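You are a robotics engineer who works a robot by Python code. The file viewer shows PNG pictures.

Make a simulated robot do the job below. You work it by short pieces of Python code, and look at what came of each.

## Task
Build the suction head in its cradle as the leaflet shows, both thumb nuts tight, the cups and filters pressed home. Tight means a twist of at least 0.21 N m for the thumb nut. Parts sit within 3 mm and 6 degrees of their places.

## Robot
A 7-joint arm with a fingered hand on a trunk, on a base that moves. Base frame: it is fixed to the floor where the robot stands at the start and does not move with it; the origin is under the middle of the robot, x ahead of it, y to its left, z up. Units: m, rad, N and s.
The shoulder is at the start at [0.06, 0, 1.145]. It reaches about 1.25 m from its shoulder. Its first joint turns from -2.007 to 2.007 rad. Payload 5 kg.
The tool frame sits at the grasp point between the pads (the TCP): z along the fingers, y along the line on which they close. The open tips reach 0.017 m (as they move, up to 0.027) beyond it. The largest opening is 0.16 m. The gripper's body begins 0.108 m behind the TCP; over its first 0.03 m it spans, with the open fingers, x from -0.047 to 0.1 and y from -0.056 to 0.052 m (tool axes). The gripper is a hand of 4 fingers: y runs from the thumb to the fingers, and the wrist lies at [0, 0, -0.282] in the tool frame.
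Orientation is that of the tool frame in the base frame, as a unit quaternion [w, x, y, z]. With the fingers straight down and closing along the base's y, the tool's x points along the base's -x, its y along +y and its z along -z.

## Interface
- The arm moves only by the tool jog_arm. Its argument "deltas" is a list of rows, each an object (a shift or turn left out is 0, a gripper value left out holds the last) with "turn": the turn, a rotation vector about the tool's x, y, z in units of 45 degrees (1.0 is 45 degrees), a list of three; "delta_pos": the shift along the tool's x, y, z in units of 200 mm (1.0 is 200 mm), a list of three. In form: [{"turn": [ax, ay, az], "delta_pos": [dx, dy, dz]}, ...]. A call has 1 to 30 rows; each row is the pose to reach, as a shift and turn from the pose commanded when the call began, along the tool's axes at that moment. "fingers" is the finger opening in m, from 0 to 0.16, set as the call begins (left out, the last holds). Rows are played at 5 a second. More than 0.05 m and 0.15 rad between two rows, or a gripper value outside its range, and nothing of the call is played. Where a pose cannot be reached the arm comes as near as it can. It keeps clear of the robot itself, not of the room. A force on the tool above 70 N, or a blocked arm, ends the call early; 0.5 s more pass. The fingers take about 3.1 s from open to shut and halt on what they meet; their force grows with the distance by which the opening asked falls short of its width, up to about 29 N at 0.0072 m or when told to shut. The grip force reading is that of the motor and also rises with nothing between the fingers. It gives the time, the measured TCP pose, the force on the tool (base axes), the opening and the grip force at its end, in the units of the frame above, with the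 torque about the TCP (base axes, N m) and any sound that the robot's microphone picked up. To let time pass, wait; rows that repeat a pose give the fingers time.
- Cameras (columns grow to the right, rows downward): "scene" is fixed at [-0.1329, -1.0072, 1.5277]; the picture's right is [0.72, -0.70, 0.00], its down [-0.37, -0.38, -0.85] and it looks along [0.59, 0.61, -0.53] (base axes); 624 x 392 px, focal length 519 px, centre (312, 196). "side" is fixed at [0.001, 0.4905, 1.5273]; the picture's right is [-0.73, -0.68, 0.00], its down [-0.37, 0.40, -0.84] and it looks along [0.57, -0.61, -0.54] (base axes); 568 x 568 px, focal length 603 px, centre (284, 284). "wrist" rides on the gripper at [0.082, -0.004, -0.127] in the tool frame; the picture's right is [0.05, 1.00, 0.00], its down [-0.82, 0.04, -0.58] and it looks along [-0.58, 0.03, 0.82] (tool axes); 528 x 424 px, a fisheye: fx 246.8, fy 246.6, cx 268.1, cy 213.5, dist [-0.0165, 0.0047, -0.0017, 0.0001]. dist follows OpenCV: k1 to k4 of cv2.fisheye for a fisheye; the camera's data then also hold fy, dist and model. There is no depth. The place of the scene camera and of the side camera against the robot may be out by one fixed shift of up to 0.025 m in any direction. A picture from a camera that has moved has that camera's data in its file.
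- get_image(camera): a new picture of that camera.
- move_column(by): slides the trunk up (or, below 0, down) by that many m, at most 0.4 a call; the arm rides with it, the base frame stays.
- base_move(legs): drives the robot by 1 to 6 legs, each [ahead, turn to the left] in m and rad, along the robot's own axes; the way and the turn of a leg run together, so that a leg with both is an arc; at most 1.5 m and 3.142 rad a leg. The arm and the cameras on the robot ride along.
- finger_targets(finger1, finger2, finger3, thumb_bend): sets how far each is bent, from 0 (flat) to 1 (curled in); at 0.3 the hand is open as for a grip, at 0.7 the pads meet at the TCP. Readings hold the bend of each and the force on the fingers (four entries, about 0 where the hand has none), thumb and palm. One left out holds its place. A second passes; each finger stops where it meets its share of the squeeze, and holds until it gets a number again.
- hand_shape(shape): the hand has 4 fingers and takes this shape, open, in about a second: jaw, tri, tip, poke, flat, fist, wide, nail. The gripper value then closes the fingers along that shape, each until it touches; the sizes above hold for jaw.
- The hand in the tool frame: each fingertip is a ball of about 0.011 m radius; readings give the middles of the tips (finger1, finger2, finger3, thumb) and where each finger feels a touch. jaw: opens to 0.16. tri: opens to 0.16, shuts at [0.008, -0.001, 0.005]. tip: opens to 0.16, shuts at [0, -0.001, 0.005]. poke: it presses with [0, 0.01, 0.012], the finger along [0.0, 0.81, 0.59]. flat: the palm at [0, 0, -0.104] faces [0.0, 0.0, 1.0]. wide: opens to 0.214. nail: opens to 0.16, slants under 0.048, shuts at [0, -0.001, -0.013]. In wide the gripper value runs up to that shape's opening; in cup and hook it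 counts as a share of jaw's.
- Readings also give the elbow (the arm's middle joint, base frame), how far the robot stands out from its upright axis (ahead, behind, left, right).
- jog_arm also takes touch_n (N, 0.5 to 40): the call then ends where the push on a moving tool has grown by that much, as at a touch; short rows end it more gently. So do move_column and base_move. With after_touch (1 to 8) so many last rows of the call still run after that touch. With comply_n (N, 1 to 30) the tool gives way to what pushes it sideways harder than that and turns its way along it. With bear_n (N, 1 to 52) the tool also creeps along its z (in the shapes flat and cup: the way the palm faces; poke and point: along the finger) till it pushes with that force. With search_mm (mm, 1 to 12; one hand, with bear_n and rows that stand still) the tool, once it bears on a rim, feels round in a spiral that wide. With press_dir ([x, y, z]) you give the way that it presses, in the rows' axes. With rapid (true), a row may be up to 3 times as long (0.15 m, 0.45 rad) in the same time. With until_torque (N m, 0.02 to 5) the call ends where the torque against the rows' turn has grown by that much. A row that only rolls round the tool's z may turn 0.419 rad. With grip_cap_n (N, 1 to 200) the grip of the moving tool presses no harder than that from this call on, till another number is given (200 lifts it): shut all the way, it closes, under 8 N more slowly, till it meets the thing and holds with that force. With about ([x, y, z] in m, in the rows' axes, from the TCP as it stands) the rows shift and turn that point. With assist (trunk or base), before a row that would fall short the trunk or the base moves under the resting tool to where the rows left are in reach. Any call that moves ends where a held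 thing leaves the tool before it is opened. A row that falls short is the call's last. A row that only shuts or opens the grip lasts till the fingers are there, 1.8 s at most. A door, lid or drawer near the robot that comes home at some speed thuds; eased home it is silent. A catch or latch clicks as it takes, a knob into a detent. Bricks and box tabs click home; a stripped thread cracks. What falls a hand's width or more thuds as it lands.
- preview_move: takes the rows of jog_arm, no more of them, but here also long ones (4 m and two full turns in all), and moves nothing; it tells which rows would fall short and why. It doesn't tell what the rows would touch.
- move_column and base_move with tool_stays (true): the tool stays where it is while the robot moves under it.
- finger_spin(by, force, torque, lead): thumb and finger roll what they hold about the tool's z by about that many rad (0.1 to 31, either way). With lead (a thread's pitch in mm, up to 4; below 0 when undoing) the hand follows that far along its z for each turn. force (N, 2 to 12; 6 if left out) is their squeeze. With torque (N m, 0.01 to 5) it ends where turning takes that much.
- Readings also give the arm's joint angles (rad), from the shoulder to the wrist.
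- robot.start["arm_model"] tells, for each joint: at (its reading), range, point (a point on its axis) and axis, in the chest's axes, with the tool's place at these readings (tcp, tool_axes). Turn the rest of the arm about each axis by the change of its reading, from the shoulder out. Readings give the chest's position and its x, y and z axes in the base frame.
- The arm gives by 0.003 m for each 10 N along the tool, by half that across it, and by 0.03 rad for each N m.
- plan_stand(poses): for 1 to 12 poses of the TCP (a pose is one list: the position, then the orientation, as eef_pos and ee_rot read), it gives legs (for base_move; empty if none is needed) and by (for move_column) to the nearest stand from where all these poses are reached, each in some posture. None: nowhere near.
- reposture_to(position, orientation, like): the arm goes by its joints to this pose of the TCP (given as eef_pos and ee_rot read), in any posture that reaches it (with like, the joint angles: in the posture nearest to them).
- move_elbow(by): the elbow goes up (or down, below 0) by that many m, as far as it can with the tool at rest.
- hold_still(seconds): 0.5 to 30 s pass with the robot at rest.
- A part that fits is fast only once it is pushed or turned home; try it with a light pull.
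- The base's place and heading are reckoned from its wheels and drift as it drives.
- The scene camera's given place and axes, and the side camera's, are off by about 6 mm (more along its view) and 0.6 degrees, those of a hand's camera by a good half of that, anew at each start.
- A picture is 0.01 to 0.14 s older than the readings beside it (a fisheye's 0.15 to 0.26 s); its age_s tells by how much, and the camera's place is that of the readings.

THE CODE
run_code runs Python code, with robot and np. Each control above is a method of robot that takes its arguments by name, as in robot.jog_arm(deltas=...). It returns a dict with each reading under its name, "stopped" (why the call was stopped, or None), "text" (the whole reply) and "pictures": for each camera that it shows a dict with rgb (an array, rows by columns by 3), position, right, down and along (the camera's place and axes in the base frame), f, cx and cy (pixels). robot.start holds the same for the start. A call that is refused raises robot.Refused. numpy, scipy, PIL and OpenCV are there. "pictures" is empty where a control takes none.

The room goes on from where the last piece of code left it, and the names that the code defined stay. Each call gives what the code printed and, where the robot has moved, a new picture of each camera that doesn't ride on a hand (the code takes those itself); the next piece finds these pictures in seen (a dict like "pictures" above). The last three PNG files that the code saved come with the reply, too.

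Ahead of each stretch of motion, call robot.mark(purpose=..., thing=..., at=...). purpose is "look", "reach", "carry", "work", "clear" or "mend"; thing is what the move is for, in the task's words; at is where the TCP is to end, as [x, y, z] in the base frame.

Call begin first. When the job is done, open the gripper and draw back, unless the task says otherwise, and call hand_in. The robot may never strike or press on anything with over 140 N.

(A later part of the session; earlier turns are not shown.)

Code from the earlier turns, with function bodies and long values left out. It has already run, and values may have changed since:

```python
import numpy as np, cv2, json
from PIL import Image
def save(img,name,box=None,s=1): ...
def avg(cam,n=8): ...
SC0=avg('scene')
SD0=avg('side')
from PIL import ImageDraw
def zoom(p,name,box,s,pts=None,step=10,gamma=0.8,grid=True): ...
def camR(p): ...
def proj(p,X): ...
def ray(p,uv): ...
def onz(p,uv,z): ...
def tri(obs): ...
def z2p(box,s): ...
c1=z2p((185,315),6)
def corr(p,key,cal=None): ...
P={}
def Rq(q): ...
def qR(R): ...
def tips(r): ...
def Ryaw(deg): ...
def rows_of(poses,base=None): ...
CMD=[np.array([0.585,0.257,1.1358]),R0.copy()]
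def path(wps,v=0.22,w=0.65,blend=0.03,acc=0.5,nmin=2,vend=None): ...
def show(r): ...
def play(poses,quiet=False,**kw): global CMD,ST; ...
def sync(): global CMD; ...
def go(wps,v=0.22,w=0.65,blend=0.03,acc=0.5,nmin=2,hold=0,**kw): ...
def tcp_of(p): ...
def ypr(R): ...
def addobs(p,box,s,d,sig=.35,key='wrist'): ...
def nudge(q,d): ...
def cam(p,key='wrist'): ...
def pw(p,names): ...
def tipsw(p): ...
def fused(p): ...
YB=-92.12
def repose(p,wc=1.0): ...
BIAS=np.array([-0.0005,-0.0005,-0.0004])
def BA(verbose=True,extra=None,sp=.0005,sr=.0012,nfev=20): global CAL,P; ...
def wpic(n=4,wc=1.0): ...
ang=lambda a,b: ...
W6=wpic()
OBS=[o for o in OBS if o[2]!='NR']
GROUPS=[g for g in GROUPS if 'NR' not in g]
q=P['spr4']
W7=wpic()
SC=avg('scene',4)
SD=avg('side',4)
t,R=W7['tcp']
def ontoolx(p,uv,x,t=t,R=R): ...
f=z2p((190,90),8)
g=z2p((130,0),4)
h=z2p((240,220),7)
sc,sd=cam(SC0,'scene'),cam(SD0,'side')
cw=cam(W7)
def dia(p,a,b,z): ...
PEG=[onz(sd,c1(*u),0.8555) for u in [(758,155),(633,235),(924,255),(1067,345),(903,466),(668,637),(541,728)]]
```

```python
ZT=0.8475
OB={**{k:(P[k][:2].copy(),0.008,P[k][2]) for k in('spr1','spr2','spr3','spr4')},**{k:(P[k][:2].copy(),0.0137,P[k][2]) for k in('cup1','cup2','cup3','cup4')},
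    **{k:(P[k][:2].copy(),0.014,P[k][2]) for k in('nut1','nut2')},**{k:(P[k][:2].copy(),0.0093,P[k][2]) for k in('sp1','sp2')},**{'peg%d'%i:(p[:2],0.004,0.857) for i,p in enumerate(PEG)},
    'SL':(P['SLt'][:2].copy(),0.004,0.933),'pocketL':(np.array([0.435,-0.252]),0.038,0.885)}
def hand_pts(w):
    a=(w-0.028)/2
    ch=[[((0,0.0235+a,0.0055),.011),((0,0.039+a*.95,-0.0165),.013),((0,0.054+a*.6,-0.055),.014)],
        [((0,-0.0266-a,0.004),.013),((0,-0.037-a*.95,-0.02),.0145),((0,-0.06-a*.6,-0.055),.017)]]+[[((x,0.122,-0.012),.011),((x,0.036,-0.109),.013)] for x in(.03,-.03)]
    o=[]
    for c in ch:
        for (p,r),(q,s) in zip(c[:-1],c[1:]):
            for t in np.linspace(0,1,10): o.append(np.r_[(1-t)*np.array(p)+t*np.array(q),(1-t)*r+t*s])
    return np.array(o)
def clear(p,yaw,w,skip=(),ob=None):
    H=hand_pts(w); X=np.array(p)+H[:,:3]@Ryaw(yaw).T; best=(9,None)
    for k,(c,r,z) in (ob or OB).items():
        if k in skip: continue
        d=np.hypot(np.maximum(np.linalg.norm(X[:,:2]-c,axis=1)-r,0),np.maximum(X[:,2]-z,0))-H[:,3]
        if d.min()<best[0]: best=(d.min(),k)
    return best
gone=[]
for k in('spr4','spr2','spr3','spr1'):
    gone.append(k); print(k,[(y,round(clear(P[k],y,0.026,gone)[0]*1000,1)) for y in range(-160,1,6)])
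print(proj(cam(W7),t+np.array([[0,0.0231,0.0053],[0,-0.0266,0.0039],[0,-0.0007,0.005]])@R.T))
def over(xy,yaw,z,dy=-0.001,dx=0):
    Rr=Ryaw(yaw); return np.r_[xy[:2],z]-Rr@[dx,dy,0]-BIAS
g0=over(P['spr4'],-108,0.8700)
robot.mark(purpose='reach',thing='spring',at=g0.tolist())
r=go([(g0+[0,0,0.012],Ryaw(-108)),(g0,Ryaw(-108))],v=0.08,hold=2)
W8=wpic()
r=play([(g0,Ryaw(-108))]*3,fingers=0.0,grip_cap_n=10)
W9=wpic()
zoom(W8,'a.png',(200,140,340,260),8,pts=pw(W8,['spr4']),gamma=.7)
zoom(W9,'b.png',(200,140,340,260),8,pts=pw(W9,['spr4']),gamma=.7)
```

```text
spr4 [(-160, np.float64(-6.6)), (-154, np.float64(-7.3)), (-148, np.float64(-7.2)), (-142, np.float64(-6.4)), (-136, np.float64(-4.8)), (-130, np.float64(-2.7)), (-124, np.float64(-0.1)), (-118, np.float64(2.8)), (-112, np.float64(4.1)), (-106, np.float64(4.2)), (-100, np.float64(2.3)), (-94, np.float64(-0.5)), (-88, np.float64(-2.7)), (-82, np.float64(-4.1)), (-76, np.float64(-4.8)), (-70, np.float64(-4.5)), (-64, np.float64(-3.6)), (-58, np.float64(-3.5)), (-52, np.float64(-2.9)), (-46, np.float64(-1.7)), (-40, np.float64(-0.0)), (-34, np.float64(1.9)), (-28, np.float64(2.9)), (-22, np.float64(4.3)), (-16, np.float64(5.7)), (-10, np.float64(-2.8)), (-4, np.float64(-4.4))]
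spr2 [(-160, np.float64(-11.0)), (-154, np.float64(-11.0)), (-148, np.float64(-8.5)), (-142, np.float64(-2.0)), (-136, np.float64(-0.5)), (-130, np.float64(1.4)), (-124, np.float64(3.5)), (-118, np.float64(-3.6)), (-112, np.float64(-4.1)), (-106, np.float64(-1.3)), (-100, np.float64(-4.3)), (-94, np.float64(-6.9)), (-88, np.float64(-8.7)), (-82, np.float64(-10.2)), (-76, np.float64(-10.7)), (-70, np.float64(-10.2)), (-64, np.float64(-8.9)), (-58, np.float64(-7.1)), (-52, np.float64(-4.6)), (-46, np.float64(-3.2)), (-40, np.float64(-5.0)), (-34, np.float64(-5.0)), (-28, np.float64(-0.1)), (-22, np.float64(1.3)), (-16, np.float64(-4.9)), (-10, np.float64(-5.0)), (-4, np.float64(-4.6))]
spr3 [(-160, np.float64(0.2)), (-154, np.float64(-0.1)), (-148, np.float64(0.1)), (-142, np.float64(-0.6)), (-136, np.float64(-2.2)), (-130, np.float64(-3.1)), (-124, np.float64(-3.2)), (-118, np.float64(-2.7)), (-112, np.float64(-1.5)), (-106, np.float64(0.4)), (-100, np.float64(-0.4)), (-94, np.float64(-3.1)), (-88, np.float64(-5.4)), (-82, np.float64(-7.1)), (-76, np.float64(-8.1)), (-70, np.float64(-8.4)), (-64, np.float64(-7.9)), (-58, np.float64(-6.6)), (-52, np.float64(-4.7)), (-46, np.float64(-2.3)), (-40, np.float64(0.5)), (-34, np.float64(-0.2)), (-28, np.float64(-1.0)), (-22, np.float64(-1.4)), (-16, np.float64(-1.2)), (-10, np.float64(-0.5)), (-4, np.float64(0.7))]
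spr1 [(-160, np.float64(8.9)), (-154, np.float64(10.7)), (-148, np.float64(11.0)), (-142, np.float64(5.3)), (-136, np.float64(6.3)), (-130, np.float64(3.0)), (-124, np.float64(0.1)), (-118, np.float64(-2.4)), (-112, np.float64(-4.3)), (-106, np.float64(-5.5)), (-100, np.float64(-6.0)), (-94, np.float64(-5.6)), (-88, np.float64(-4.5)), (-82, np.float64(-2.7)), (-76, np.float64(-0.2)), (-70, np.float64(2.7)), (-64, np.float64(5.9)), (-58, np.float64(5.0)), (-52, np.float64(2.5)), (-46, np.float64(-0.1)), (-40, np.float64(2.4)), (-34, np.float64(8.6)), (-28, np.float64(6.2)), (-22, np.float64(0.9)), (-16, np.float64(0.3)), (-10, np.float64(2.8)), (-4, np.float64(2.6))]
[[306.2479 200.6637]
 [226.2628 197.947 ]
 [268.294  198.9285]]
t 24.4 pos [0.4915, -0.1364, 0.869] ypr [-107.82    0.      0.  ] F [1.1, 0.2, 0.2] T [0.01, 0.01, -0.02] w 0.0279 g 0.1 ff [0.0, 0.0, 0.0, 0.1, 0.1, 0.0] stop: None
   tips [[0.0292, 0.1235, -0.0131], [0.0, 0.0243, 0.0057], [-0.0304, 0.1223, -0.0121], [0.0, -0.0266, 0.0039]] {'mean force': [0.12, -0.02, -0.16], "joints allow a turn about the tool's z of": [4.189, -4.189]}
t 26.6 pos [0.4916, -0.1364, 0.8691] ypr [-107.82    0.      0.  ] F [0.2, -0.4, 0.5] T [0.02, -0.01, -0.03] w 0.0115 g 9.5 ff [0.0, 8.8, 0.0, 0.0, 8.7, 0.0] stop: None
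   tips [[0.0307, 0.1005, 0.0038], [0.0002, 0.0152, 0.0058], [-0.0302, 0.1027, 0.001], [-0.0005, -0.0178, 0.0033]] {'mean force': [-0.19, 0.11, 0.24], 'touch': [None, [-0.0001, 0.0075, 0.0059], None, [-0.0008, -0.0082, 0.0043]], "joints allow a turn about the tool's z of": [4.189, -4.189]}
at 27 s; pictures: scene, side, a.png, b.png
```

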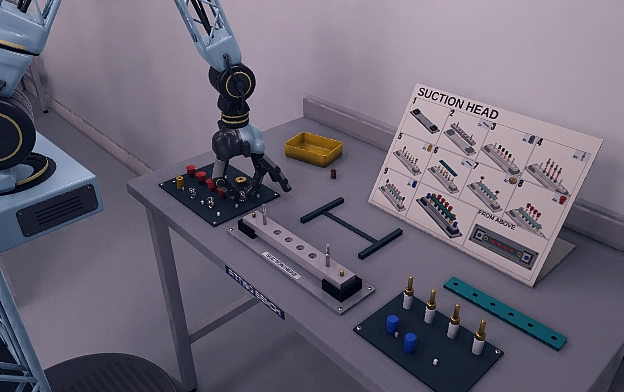

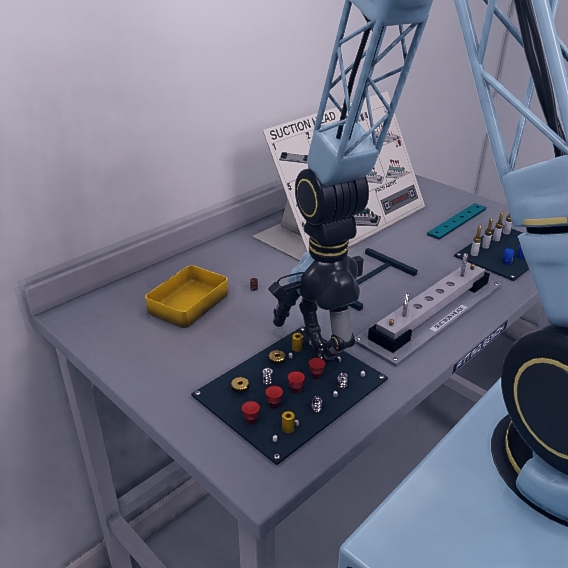

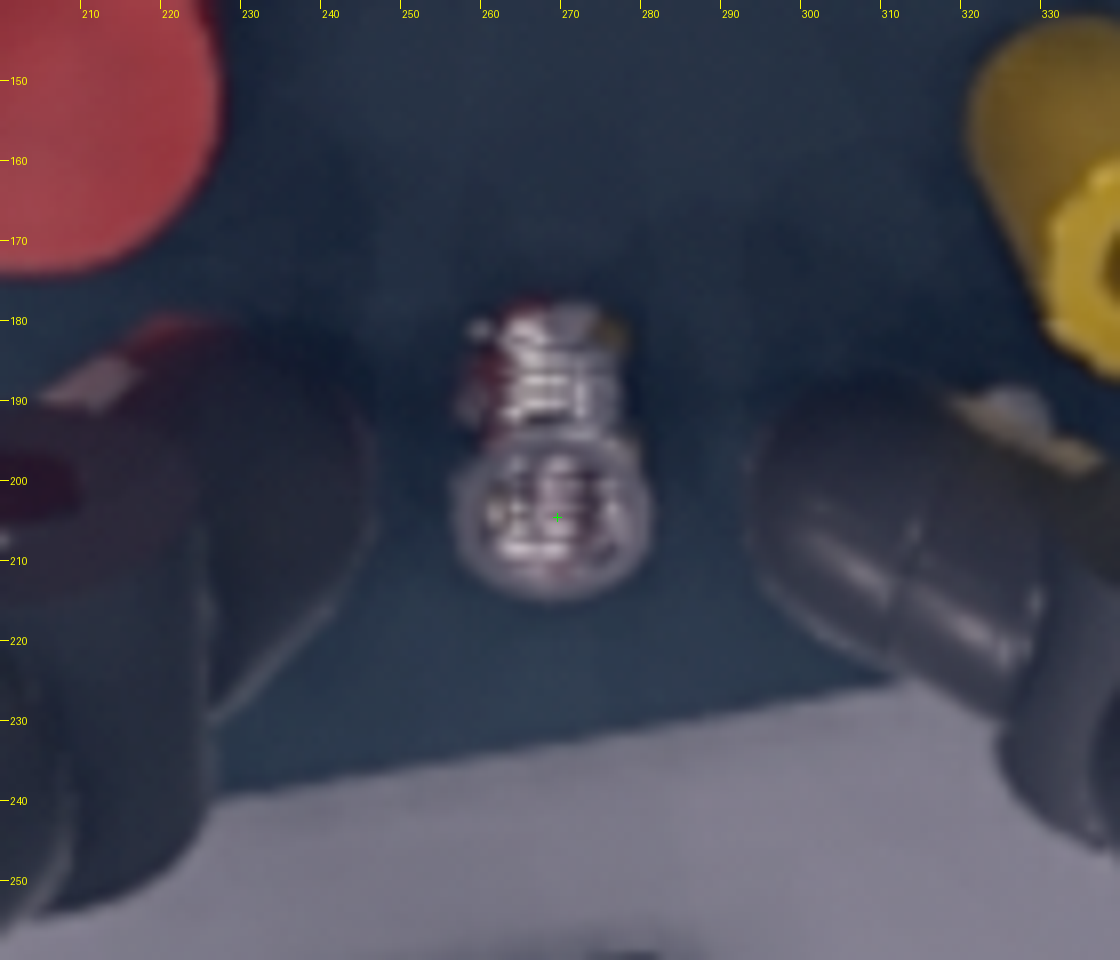

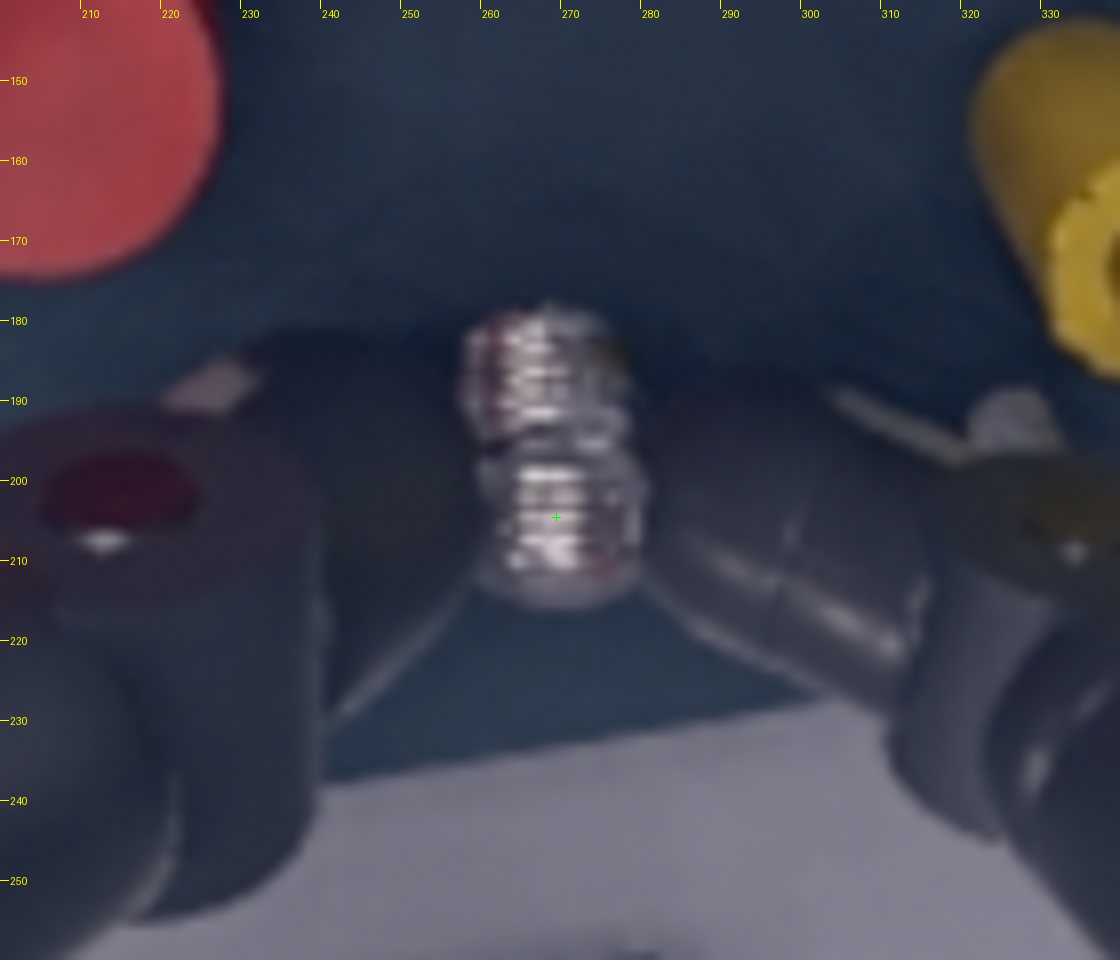

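```python
def intool(p,uv,z):
    t,R=p['tcp']; c=corr(p,'wrist'); o=R.T@(c['position']-t); d=R.T@ray(c,uv); return o+d*(z-o[2])/d[2]
print(intool(W9,(269.5,205.5),W9['tcp'][0][2]-P['spr4'][2]), W9['tcp'][0])
del OB['spr4']
p=CMD[0].copy(); Rp=CMD[1]
hv=over(P['H4'],YB,0.914)
robot.mark(purpose='carry',thing='spring into bore 4',at=(hv-[0,0,0.011]).tolist())
r=go([(p+[0,0,0.045],Rp),((p[0]-0.015,p[1]-0.07,0.968),Ryaw(-104)),((hv[0],hv[1]+0.02,0.968),Ryaw(YB)),(hv+[0,0,0.025],Ryaw(YB)),(hv,Ryaw(YB))],v=0.2,acc=0.35,hold=2)
W10=wpic(); SC=avg('scene',4); SD=avg('side',4)
def circ(c,r,n=36): a=np.linspace(0,2*np.pi,n,endpoint=False); return np.array(c)+r*np.c_[np.cos(a),np.sin(a),0*a]
def overlay(p,name,box,s,curves,key='wrist',gamma=.7,step=10):
    zoom(p,name,box,s,gamma=gamma,step=step); im=Image.open(name); d=ImageDraw.Draw(im); c=cam(p,key)
    for X,col in curves:
        for u in proj(c,X):
            x=(u[0]-box[0])*s;y=(u[1]-box[1])*s; d.ellipse([x-1,y-1,x+1,y+1],fill=col)
    im.save(name)
G,Y,CY=(0,255,0),(255,255,0),(0,255,255)
t,R=W10['tcp']; top=t+R@[0,-0.001,-0.001]
overlay(W10,'a.png',(225,30,325,240),6,[(circ(P['H%d'%i],.00835),G) for i in range(1,5)]+[(circ(top,.008),Y),(circ(top-[0,0,.023],.008),CY)])
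zoom(SC,'b.png',(270,200,350,280),10,gamma=.6)
zoom(SD,'c.png',(410,235,490,315),10,gamma=.6)
```

```text
[-0.0008 -0.0001 -0.0006] [ 0.4919 -0.1356  0.8698]
t 29.8 pos [0.4277, -0.439, 0.9138] ypr [-92.11  -0.    -0.16] F [0.3, 0.2, -0.1] T [0.0, 0.0, 0.01] w 0.0114 g 10.1 ff [0.0, 8.6, 0.0, 0.0, 8.6, 0.0] stop: None
   tips [[0.0299, 0.0975, 0.0044], [0.0002, 0.0152, 0.0058], [-0.0296, 0.0989, 0.0039], [-0.0005, -0.0178, 0.0033]] {'mean force': [-0.45, -0.58, -0.31], 'touch': [None, [0.0004, 0.007, 0.0063], None, [-0.0007, -0.0063, 0.005]], "joints allow a turn about the tool's z of": [4.712, -3.142]}
at 30 s; pictures: scene, side, a.png, b.png, c.png
```

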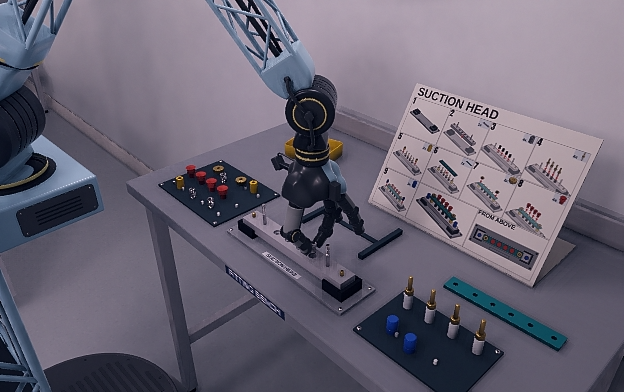

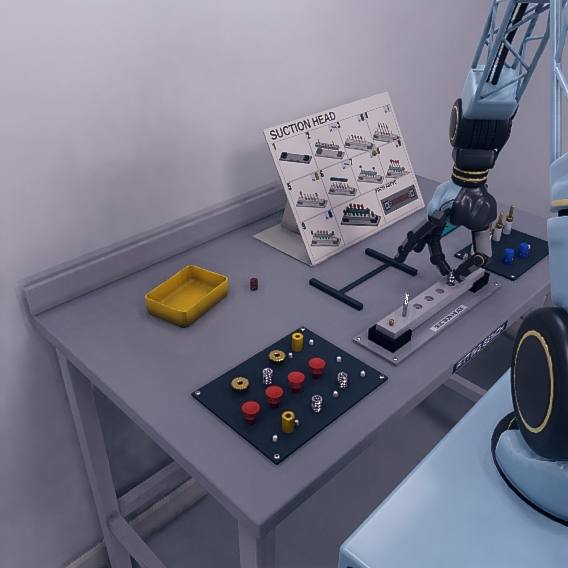

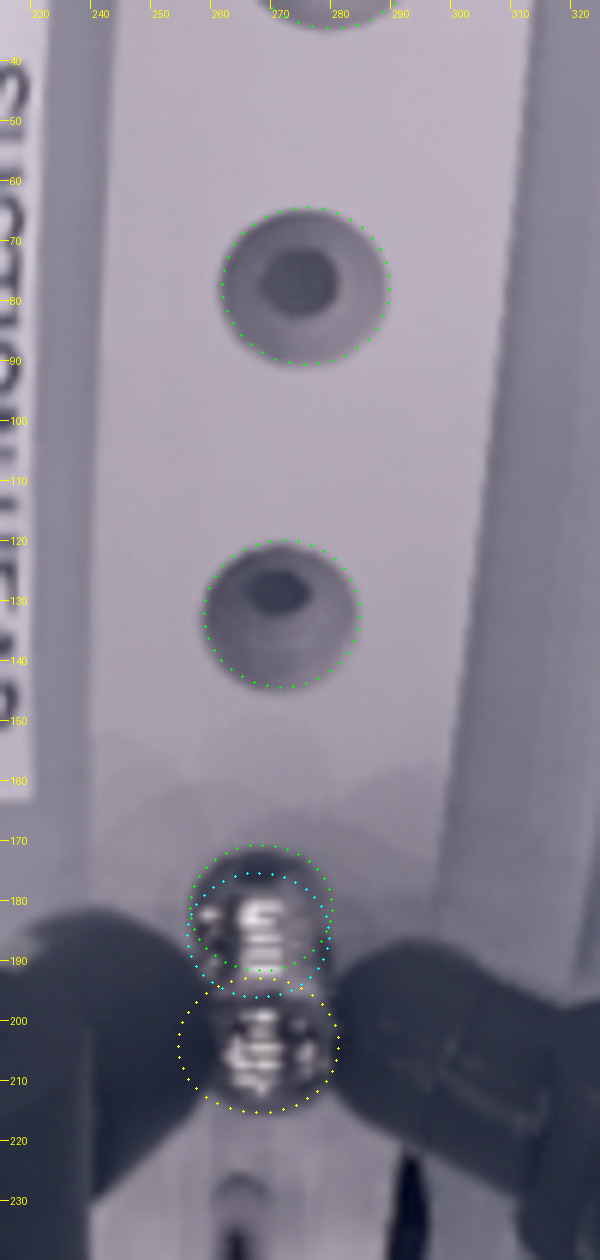

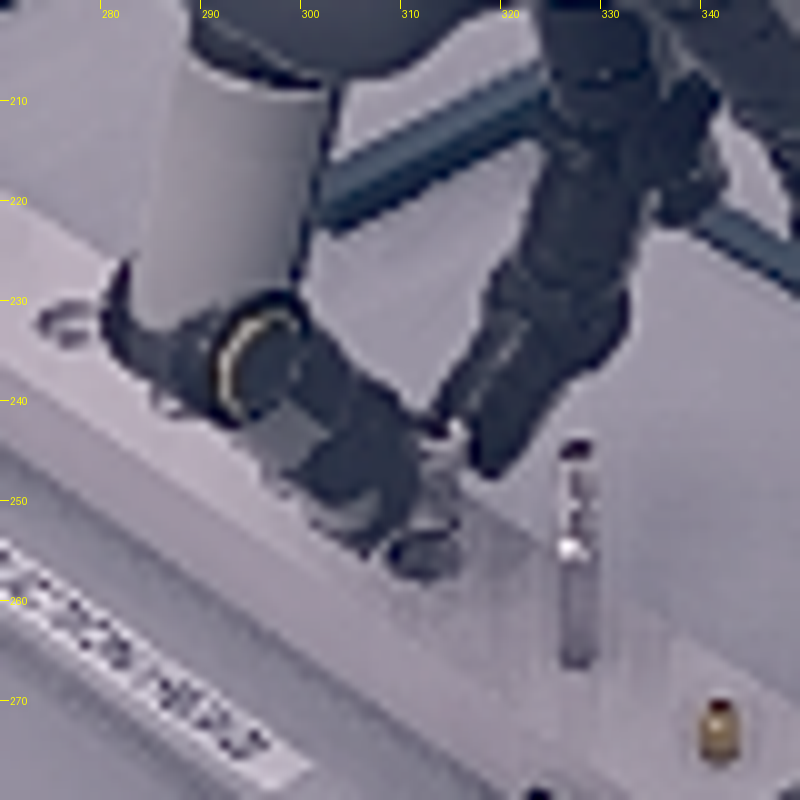

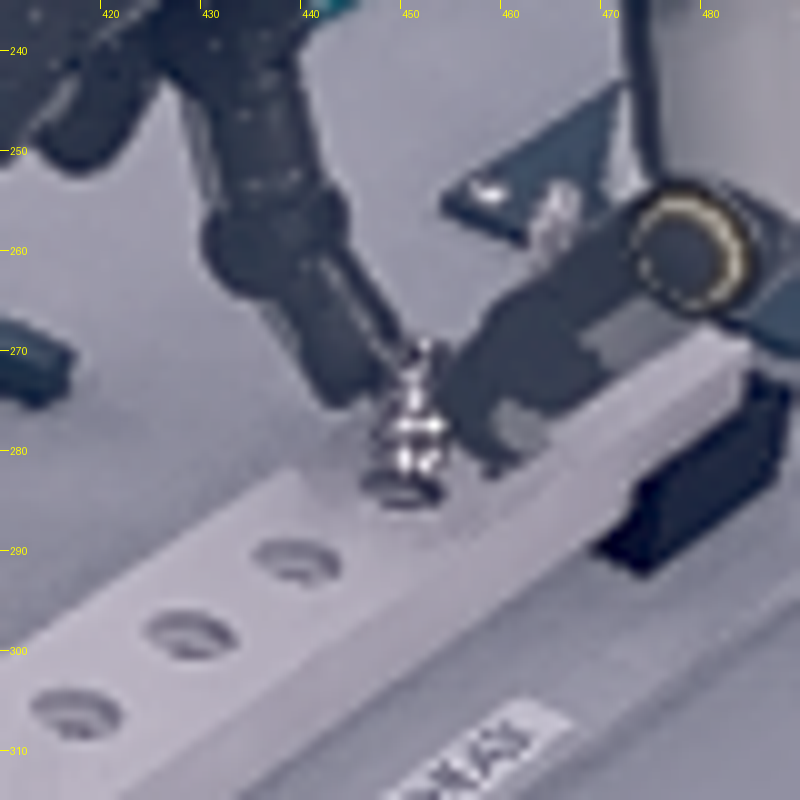

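```python
sp=t+R@[-0.0005,-0.0003,0]; err=(P['H4']+[-0.0002,-0.0002,0]-sp)[:2]; print(err)
p=CMD[0]+np.r_[err,0]; Rp=CMD[1]
ps=[(p-[0,0,d],Rp) for d in [0.002,0.0045,0.0065,0.0085,0.010,0.0115]]
r=play(ps+[ps[-1]]*2,touch_n=2.5)
W11=wpic(); SD=avg('side',4); SC=avg('scene',4)
t,R=W11['tcp']; print(t)
overlay(W11,'a.png',(225,140,325,240),9,[(circ(P['H%d'%i],.00835),G) for i in range(1,5)])
zoom(SC,'b.png',(270,200,350,280),10,gamma=.6)
zoom(SD,'c.png',(410,235,490,315),10,gamma=.6)
```

```text
[-0.0005 -0.0002]
t 31.5 pos [0.4276, -0.4391, 0.9028] ypr [-92.11   0.     0.  ] F [0.8, -0.1, 0.3] T [-0.02, 0.0, -0.01] w 0.0114 g 10.2 ff [0.0, 8.6, 0.0, 0.1, 8.6, 0.1] stop: None
   tips [[0.0299, 0.0975, 0.0044], [0.0002, 0.0152, 0.0058], [-0.0296, 0.0989, 0.0039], [-0.0005, -0.0178, 0.0033]] {'mean force': [-0.09, 0.03, -0.13], 'touch': [None, [0.0003, 0.0067, 0.0062], None, [-0.0012, -0.0071, 0.0039]], "joints allow a turn about the tool's z of": [4.712, -3.142]}
[ 0.4275 -0.4391  0.9027]
at 32 s; pictures: scene, side, a.png, b.png, c.png
```

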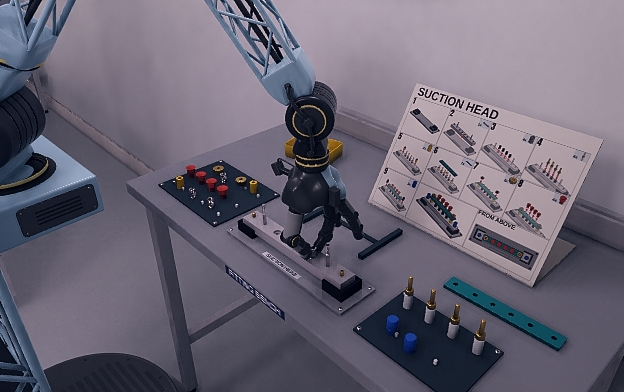

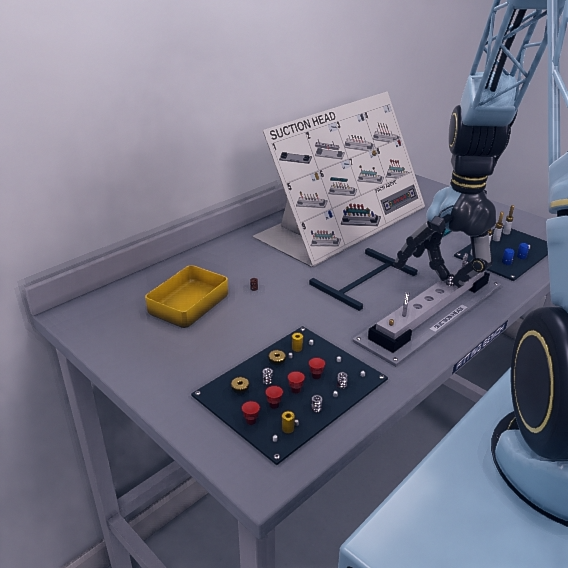

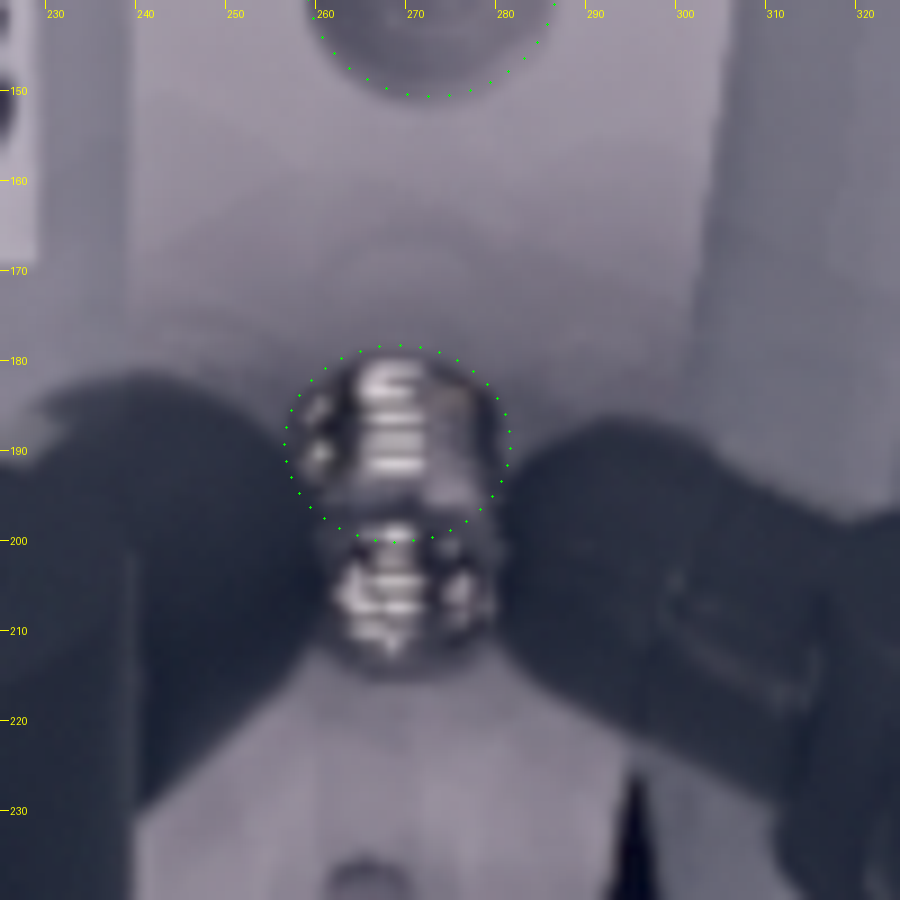

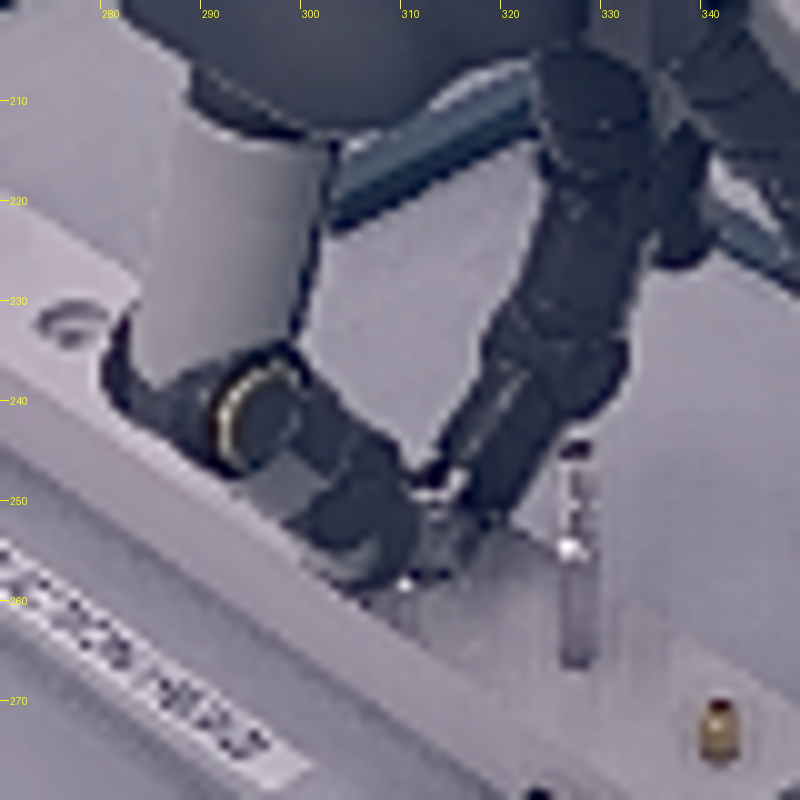

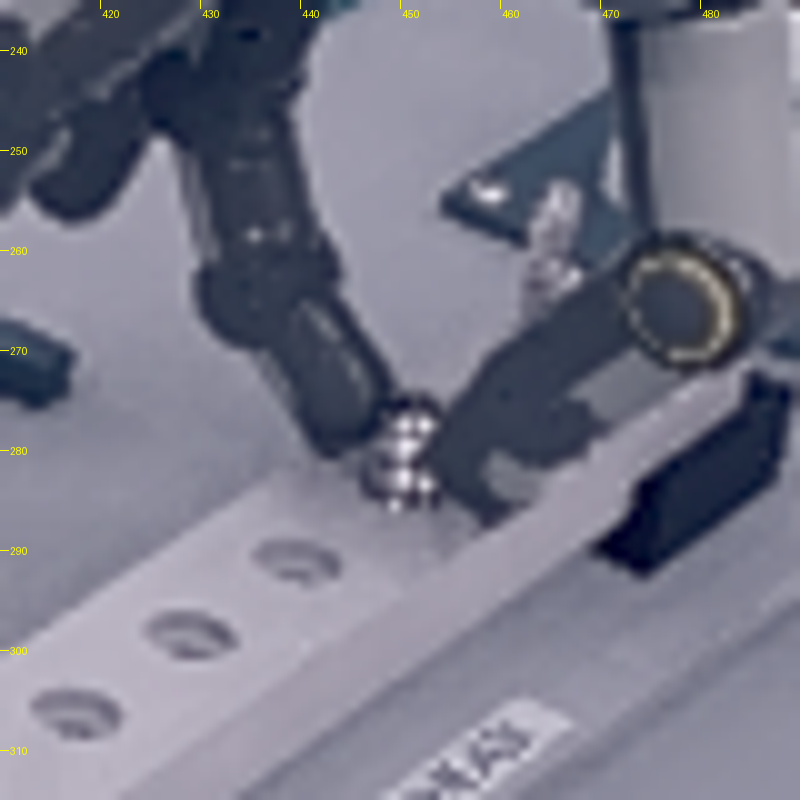

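```python
robot.mark(purpose='clear',thing='spring',at=(CMD[0]+[0,0,0.06]).tolist())
r=play([(CMD[0],CMD[1])]*2,fingers=0.025)
def hand_pts(w):
    a=(w-0.028)/2
    ch=[[((0,0.024+a,0.0055),.011),((0,0.040+a*.95,-0.0165),.013),((0,0.054+a*.6,-0.055),.014)],
        [((0,-0.0266-a,0.004),.013),((0,-0.037-a*.95,-0.02),.0145),((0,-0.06-a*.6,-0.055),.017)]]
    for x in(.03,-.03): ch+=[[((x,0.122,-0.012),.011),((x,0.036,-0.109),.013)],[((x,0.122,-0.012),.011),((x,0.098,0.0045),.011),((x,0.09,-0.025),.012)]]
    o=[]
    for c in ch:
        for (p,r),(q,s) in zip(c[:-1],c[1:]):
            for t in np.linspace(0,1,10): o.append(np.r_[(1-t)*np.array(p)+t*np.array(q),(1-t)*r+t*s])
    return np.array(o)
def scan(k,z,w,gone,lo=-200,hi=90,th=0.0005):
    o=[]
    for y in range(lo,hi+1,4):
        c=clear(over(P[k],y,z)+BIAS,y,w,list(gone)+[k])
        if c[0]>th: o.append('%d:%.1f'%(y,c[0]*1000))
    print(k,' '.join(o))
for k,g in(('spr2',[]),('spr1',[]),('spr1',['spr2']),('spr2',['spr1']),('spr3',['spr1','spr2']),('spr3',[])): print(g,end=' '); scan(k,0.8705,0.024,g)
W12=wpic()
overlay(W12,'a.png',(225,140,325,240),7,[(circ(P['H%d'%i],.00835),G) for i in range(1,5)])
```

```text
t 33.3 pos [0.4276, -0.4392, 0.9028] ypr [-92.11   0.     0.  ] F [0.0, 0.5, -0.2] T [0.01, 0.02, -0.01] w 0.027 g 0.0 ff [0.0, 0.0, 0.1, 0.0, 0.1, 0.1] stop: None
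   tips [[0.0304, 0.1245, -0.0153], [0.0001, 0.0233, 0.006], [-0.0304, 0.1193, -0.0103], [-0.0001, -0.0254, 0.0041]] {'mean force': [-0.15, -0.12, 0.03], "joints allow a turn about the tool's z of": [4.712, -3.142]}
[] spr2 -132:0.7 -128:1.7 -24:0.6 44:0.5 48:1.7 52:3.0 56:4.3 60:5.2 64:3.2 68:1.2
[] spr1 -192:4.0 -188:5.7 -184:5.6 -180:5.7 -176:5.3 -172:1.6 -160:0.9 -152:1.0 -148:3.1 -144:5.4 -140:4.0 -136:5.7 -132:1.1 -32:5.1 0:1.2 4:4.5 8:5.3 12:3.4 16:2.6 20:4.2 24:7.7 28:10.4 32:11.8 36:9.9 40:7.9 44:6.0 48:4.2 52:2.4 56:0.8
['spr2'] spr1 -192:4.0 -188:5.7 -184:5.6 -180:5.7 -176:5.3 -172:1.6 -160:0.9 -152:1.0 -148:3.1 -144:5.4 -140:4.0 -136:5.7 -132:1.1 -32:5.1 0:1.2 4:4.5 8:5.3 12:3.4 16:2.6 20:4.2 24:7.7 28:10.4 32:11.8 36:9.9 40:7.9 44:6.0 48:4.2 52:2.4 56:0.8
['spr1'] spr2 -132:0.7 -128:1.7 -24:0.6 44:0.5 48:1.7 52:3.0 56:4.3 60:5.2 64:3.2 68:1.2
['spr1', 'spr2'] spr3 -172:0.6 -168:0.9 -108:1.2 -104:2.3 -100:0.5 -40:0.7
[] spr3 -172:0.6 -168:0.9 -108:1.2 -104:2.3 -100:0.5 -40:0.7
at 33 s; pictures: scene, side, a.png
```

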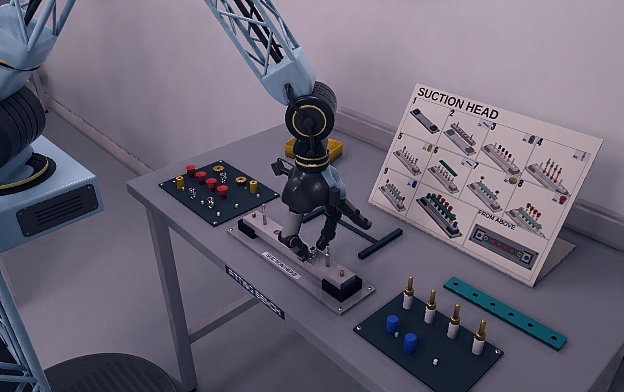

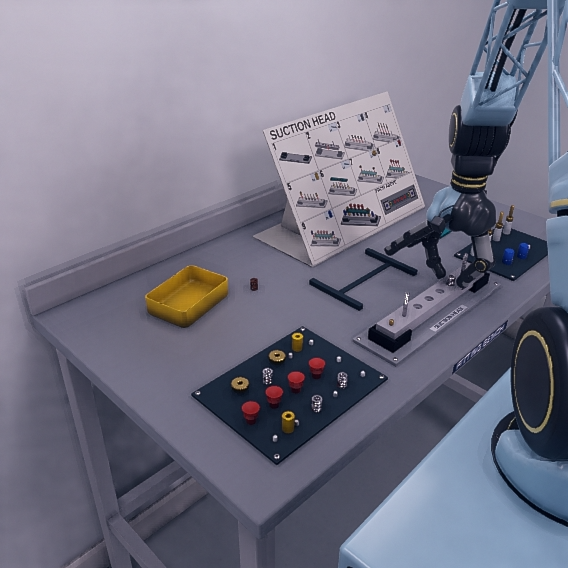

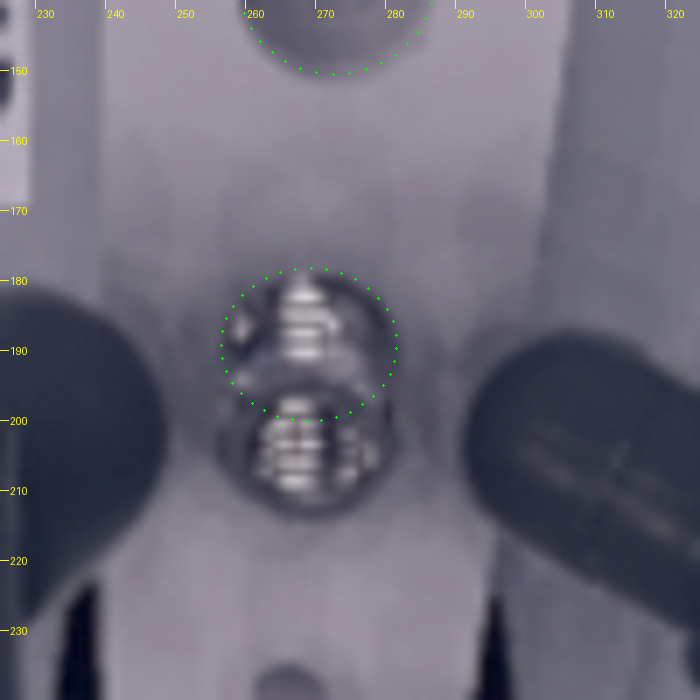

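```python
def reach(k,yaw,z,w,thing,zc=0.965,dy=-0.0005,up=0.04,down=0.035,v=0.22):
    g=over(P[k],yaw,z,dy=dy); p=CMD[0].copy(); Rp=CMD[1]; Rg=Ryaw(yaw)
    robot.mark(purpose='reach',thing=thing,at=g.tolist())
    d=(g-p)[:2]; d/=np.linalg.norm(d); y0=ypr(Rp)[0]
    wps=[(np.r_[p[:2],max(p[2]+up,zc-0.012)],Rp),(np.r_[p[:2]+d*0.04,zc],Ryaw(y0+(yaw-y0)*.12)),(np.r_[g[:2]-d*0.04,zc],Ryaw(y0+(yaw-y0)*.9)),(np.r_[g[:2],max(g[2]+down,zc-0.03)],Rg),(g,Rg)]
    ps=path(wps,v=v,acc=0.35,blend=0.025)
    r=play(ps+[ps[-1]]*2,fingers=w); return r
r=reach('spr3',-104,0.8703,0.024,'spring')
W=wpic(); t,R=W['tcp']; print('offset in tool',R.T@(P['spr3']-t))
overlay(W,'a.png',(170,110,370,270),6,[(circ(P['spr3'],.0075),G)])
```

```text
t 37.1 pos [0.5173, -0.0281, 0.8708] ypr [-103.81    0.      0.  ] F [0.0, 0.0, 0.7] T [-0.01, -0.01, -0.02] w 0.0249 g 0.0 ff [0.0, 0.0, 0.0, 0.1, 0.0, 0.0] stop: None
   tips [[0.0304, 0.1245, -0.0153], [-0.0007, 0.0218, 0.0053], [-0.0294, 0.125, -0.0146], [-0.0001, -0.0254, 0.0041]] {'mean force': [0.59, 0.38, -0.25], "joints allow a turn about the tool's z of": [4.014, -4.363]}
offset in tool [-0.0004 -0.0003  0.0003]
at 37 s; pictures: scene, side, a.png
```

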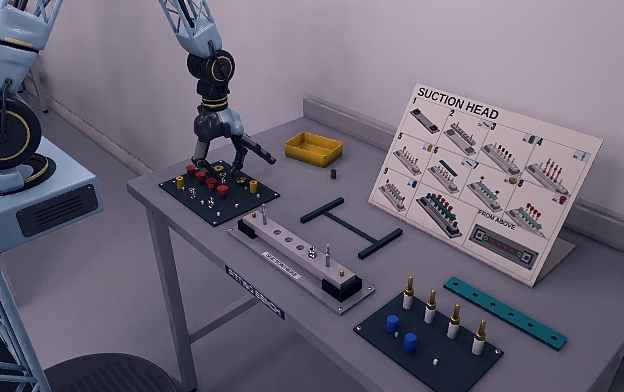

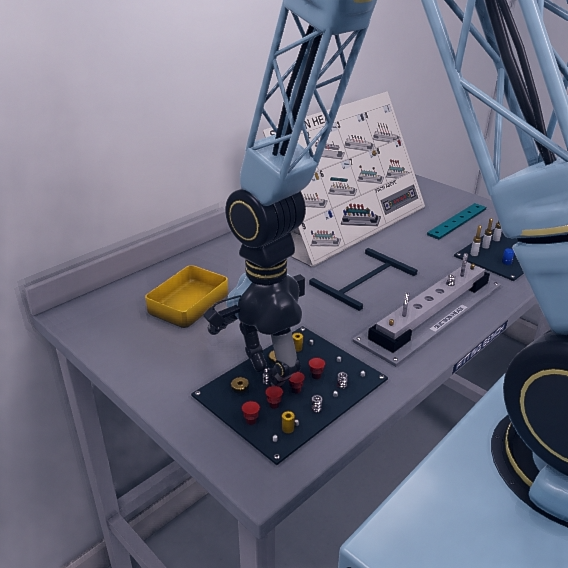

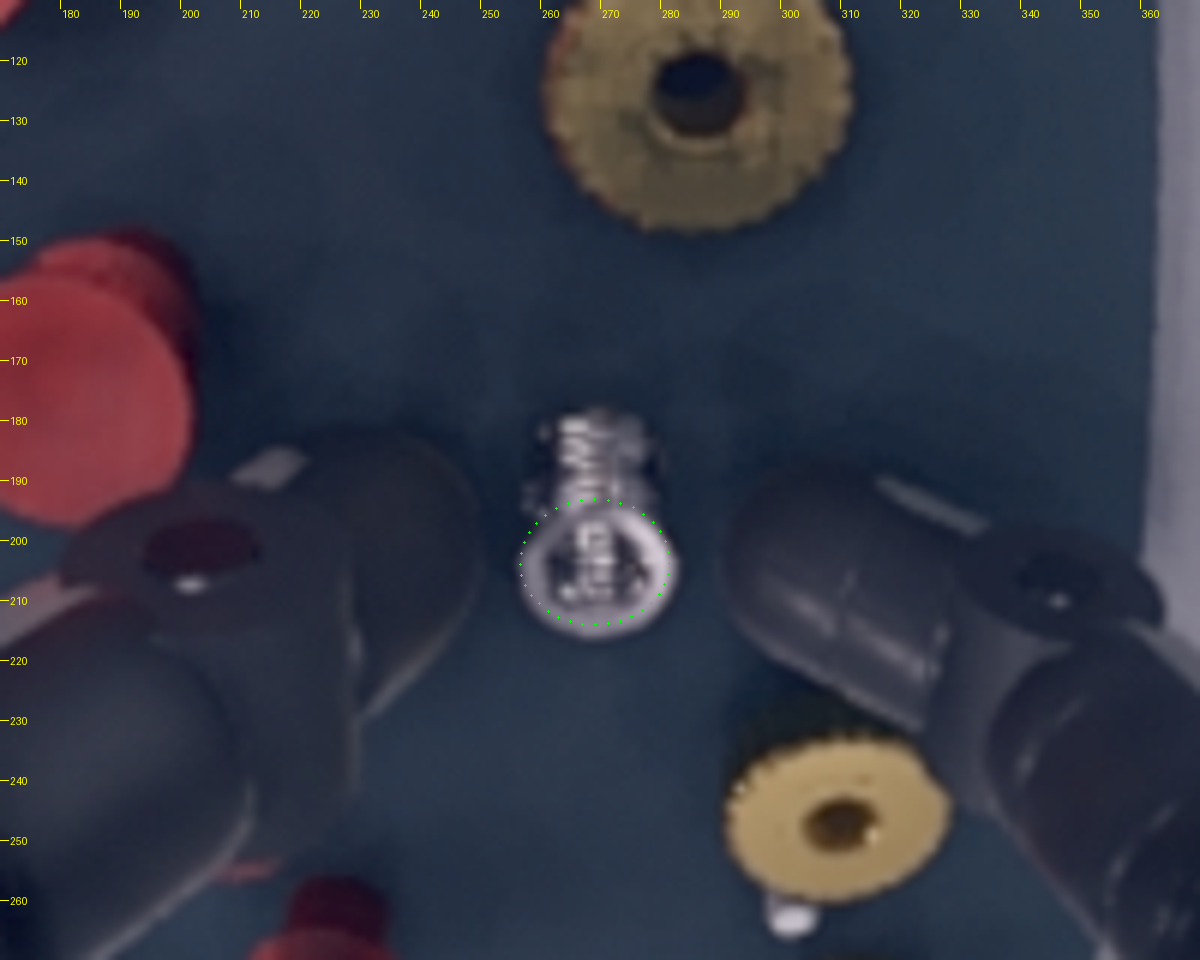

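```python
from scipy.ndimage import map_coordinates,gaussian_filter
def fitcirc(p,c,r,sign=1,a0=0,a1=360,chan=None,span=0.002,freer=True,key='wrist',n=48,it=2):
    """edge fit of a level circle; sign=+1: brighter outside. returns centre, radius, rms"""
    img=p['rgb'].astype(float); img=img.mean(2) if chan is None else img@np.array(chan,float)
    img=gaussian_filter(img,0.5); C=cam(p,key); c=np.array(c,float); a=np.radians(np.linspace(a0,a1,n,endpoint=False)); U=np.c_[np.cos(a),np.sin(a),0*a]
    for i in range(it):
        s=np.linspace(-span,span,41); X=c+U[:,None]*(r+s)[None,:,None]; uv=proj(C,X.reshape(-1,3))
        I=map_coordinates(img,[uv[:,1]-.5,uv[:,0]-.5],order=3,mode='nearest').reshape(n,-1); g=np.gradient(I,axis=1)
        g=g*sign if sign else np.abs(g); j=g.argmax(1); wt=np.maximum(g.max(1),0); e=s[j]; wt=wt*(j>0)*(j<40); wt=np.minimum(wt,np.median(wt))
        A=np.c_[U[:,:2],np.ones(n)] if freer else U[:,:2]
        w=wt.copy()
        for k in range(6):
            x=np.linalg.lstsq(A*w[:,None],e*w,rcond=None)[0]; res=e-A@x; w=wt/np.sqrt(1+(res/0.0002)**2)
        c[:2]+=x[:2]; r+=x[2] if freer else 0
    return c,r,np.sqrt(np.median(res**2))
def bores(p,ks):
    o=[]
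    for k in ks:
        c,r,e=fitcirc(p,P[k],0.00835); o.append(c-P[k]); print(k,np.round((c-P[k])[:2]*1000,2),'r %.2f rms %.2f'%(r*1000,e*1000))
    return np.mean(o,0)
bores(W10,['H2','H3']); bores(W11,['H2','H3'])
def carry(k,yaw,z,thing,zc=0.968,dy=-0.0003,dx=-0.0005,up=0.04,down=0.025,v=0.2,zend=None):
    g=over(P[k] if isinstance(k,str) else k,yaw,z,dy=dy,dx=dx); p=CMD[0].copy(); Rp=CMD[1]; Rg=Ryaw(yaw)
    robot.mark(purpose='carry',thing=thing,at=[g[0],g[1],zend or z])
    d=(g-p)[:2]; d/=np.linalg.norm(d); y0=ypr(Rp)[0]
    wps=[(np.r_[p[:2],max(p[2]+up,zc-0.03)],Rp),(np.r_[p[:2]+d*0.04,zc],Ryaw(y0+(yaw-y0)*.12)),(np.r_[g[:2]-d*0.025,zc],Ryaw(y0+(yaw-y0)*.93)),(np.r_[g[:2],max(g[2]+down,zc-0.015)],Rg),(g,Rg)]
    ps=path(wps,v=v,acc=0.35,blend=0.025)
    return play(ps+[ps[-1]]*2)
r=play([(CMD[0],CMD[1])]*3,fingers=0.008,grip_cap_n=10)
Wg=wpic()
if r['gripper_force']>3:
    del OB['spr3']
    r=carry('H3',YB,0.914,'spring into bore 3',zend=0.903)
    W=wpic(); t,R=W['tcp']; top=t+R@[-0.0005,-0.0003,-0.0006]; db=bores(W,['H1','H2']); print(t)
    overlay(W,'b.png',(225,110,325,240),8,[(circ(P['H%d'%i]+db,.00835),G) for i in range(1,5)]+[(circ(top,.0078),Y),(circ(top-[0,0,.0225],.0075),CY)])
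zoom(Wg,'a.png',(225,160,325,240),8,gamma=.7)
```

```text
H2 [-0.3  -0.33] r 8.39 rms 0.09
H3 [-0.23 -0.6 ] r 8.39 rms 0.09
H2 [ 0.03 -0.43] r 8.49 rms 0.08
H3 [ 0.01 -0.69] r 8.41 rms 0.09
t 39.0 pos [0.5173, -0.028, 0.8709] ypr [-103.81    0.09    0.07] F [-0.1, 0.6, 0.1] T [0.02, 0.02, 0.05] w 0.0135 g 10.3 ff [0.1, 7.9, 0.0, 0.0, 7.8, 0.1] stop: None
   tips [[0.0296, 0.1036, 0.0014], [-0.0004, 0.0166, 0.0056], [-0.0295, 0.1018, 0.0028], [-0.0003, -0.0168, 0.0032]] {'mean force': [-0.04, 0.1, 0.21], 'touch': [None, [0.0012, 0.0079, 0.005], None, [-0.0008, -0.0079, 0.0036]], "joints allow a turn about the tool's z of": [4.014, -4.363]}
t 42.8 pos [0.4305, -0.4034, 0.9133] ypr [-92.27  -0.24  -0.08] F [-0.4, -0.1, 0.0] T [0.0, -0.01, 0.0] w 0.0134 g 10.4 ff [0.1, 7.4, 0.0, 0.1, 7.5, 0.0] stop: None
   tips [[0.0299, 0.099, 0.0031], [-0.0004, 0.0166, 0.0056], [-0.0302, 0.0936, 0.0041], [-0.0003, -0.0168, 0.0032]] {'mean force': [-0.19, 0.27, -0.31], 'touch': [None, [0.0008, 0.0085, 0.0046], None, [-0.0008, -0.0062, 0.0043]], "joints allow a turn about the tool's z of": [4.712, -3.142]}
H1 [0.19 0.99] r 8.38 rms 0.06
H2 [0.09 1.02] r 8.40 rms 0.06
[ 0.4299 -0.4034  0.9141]
at 43 s; pictures: scene, side, b.png, a.png
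```

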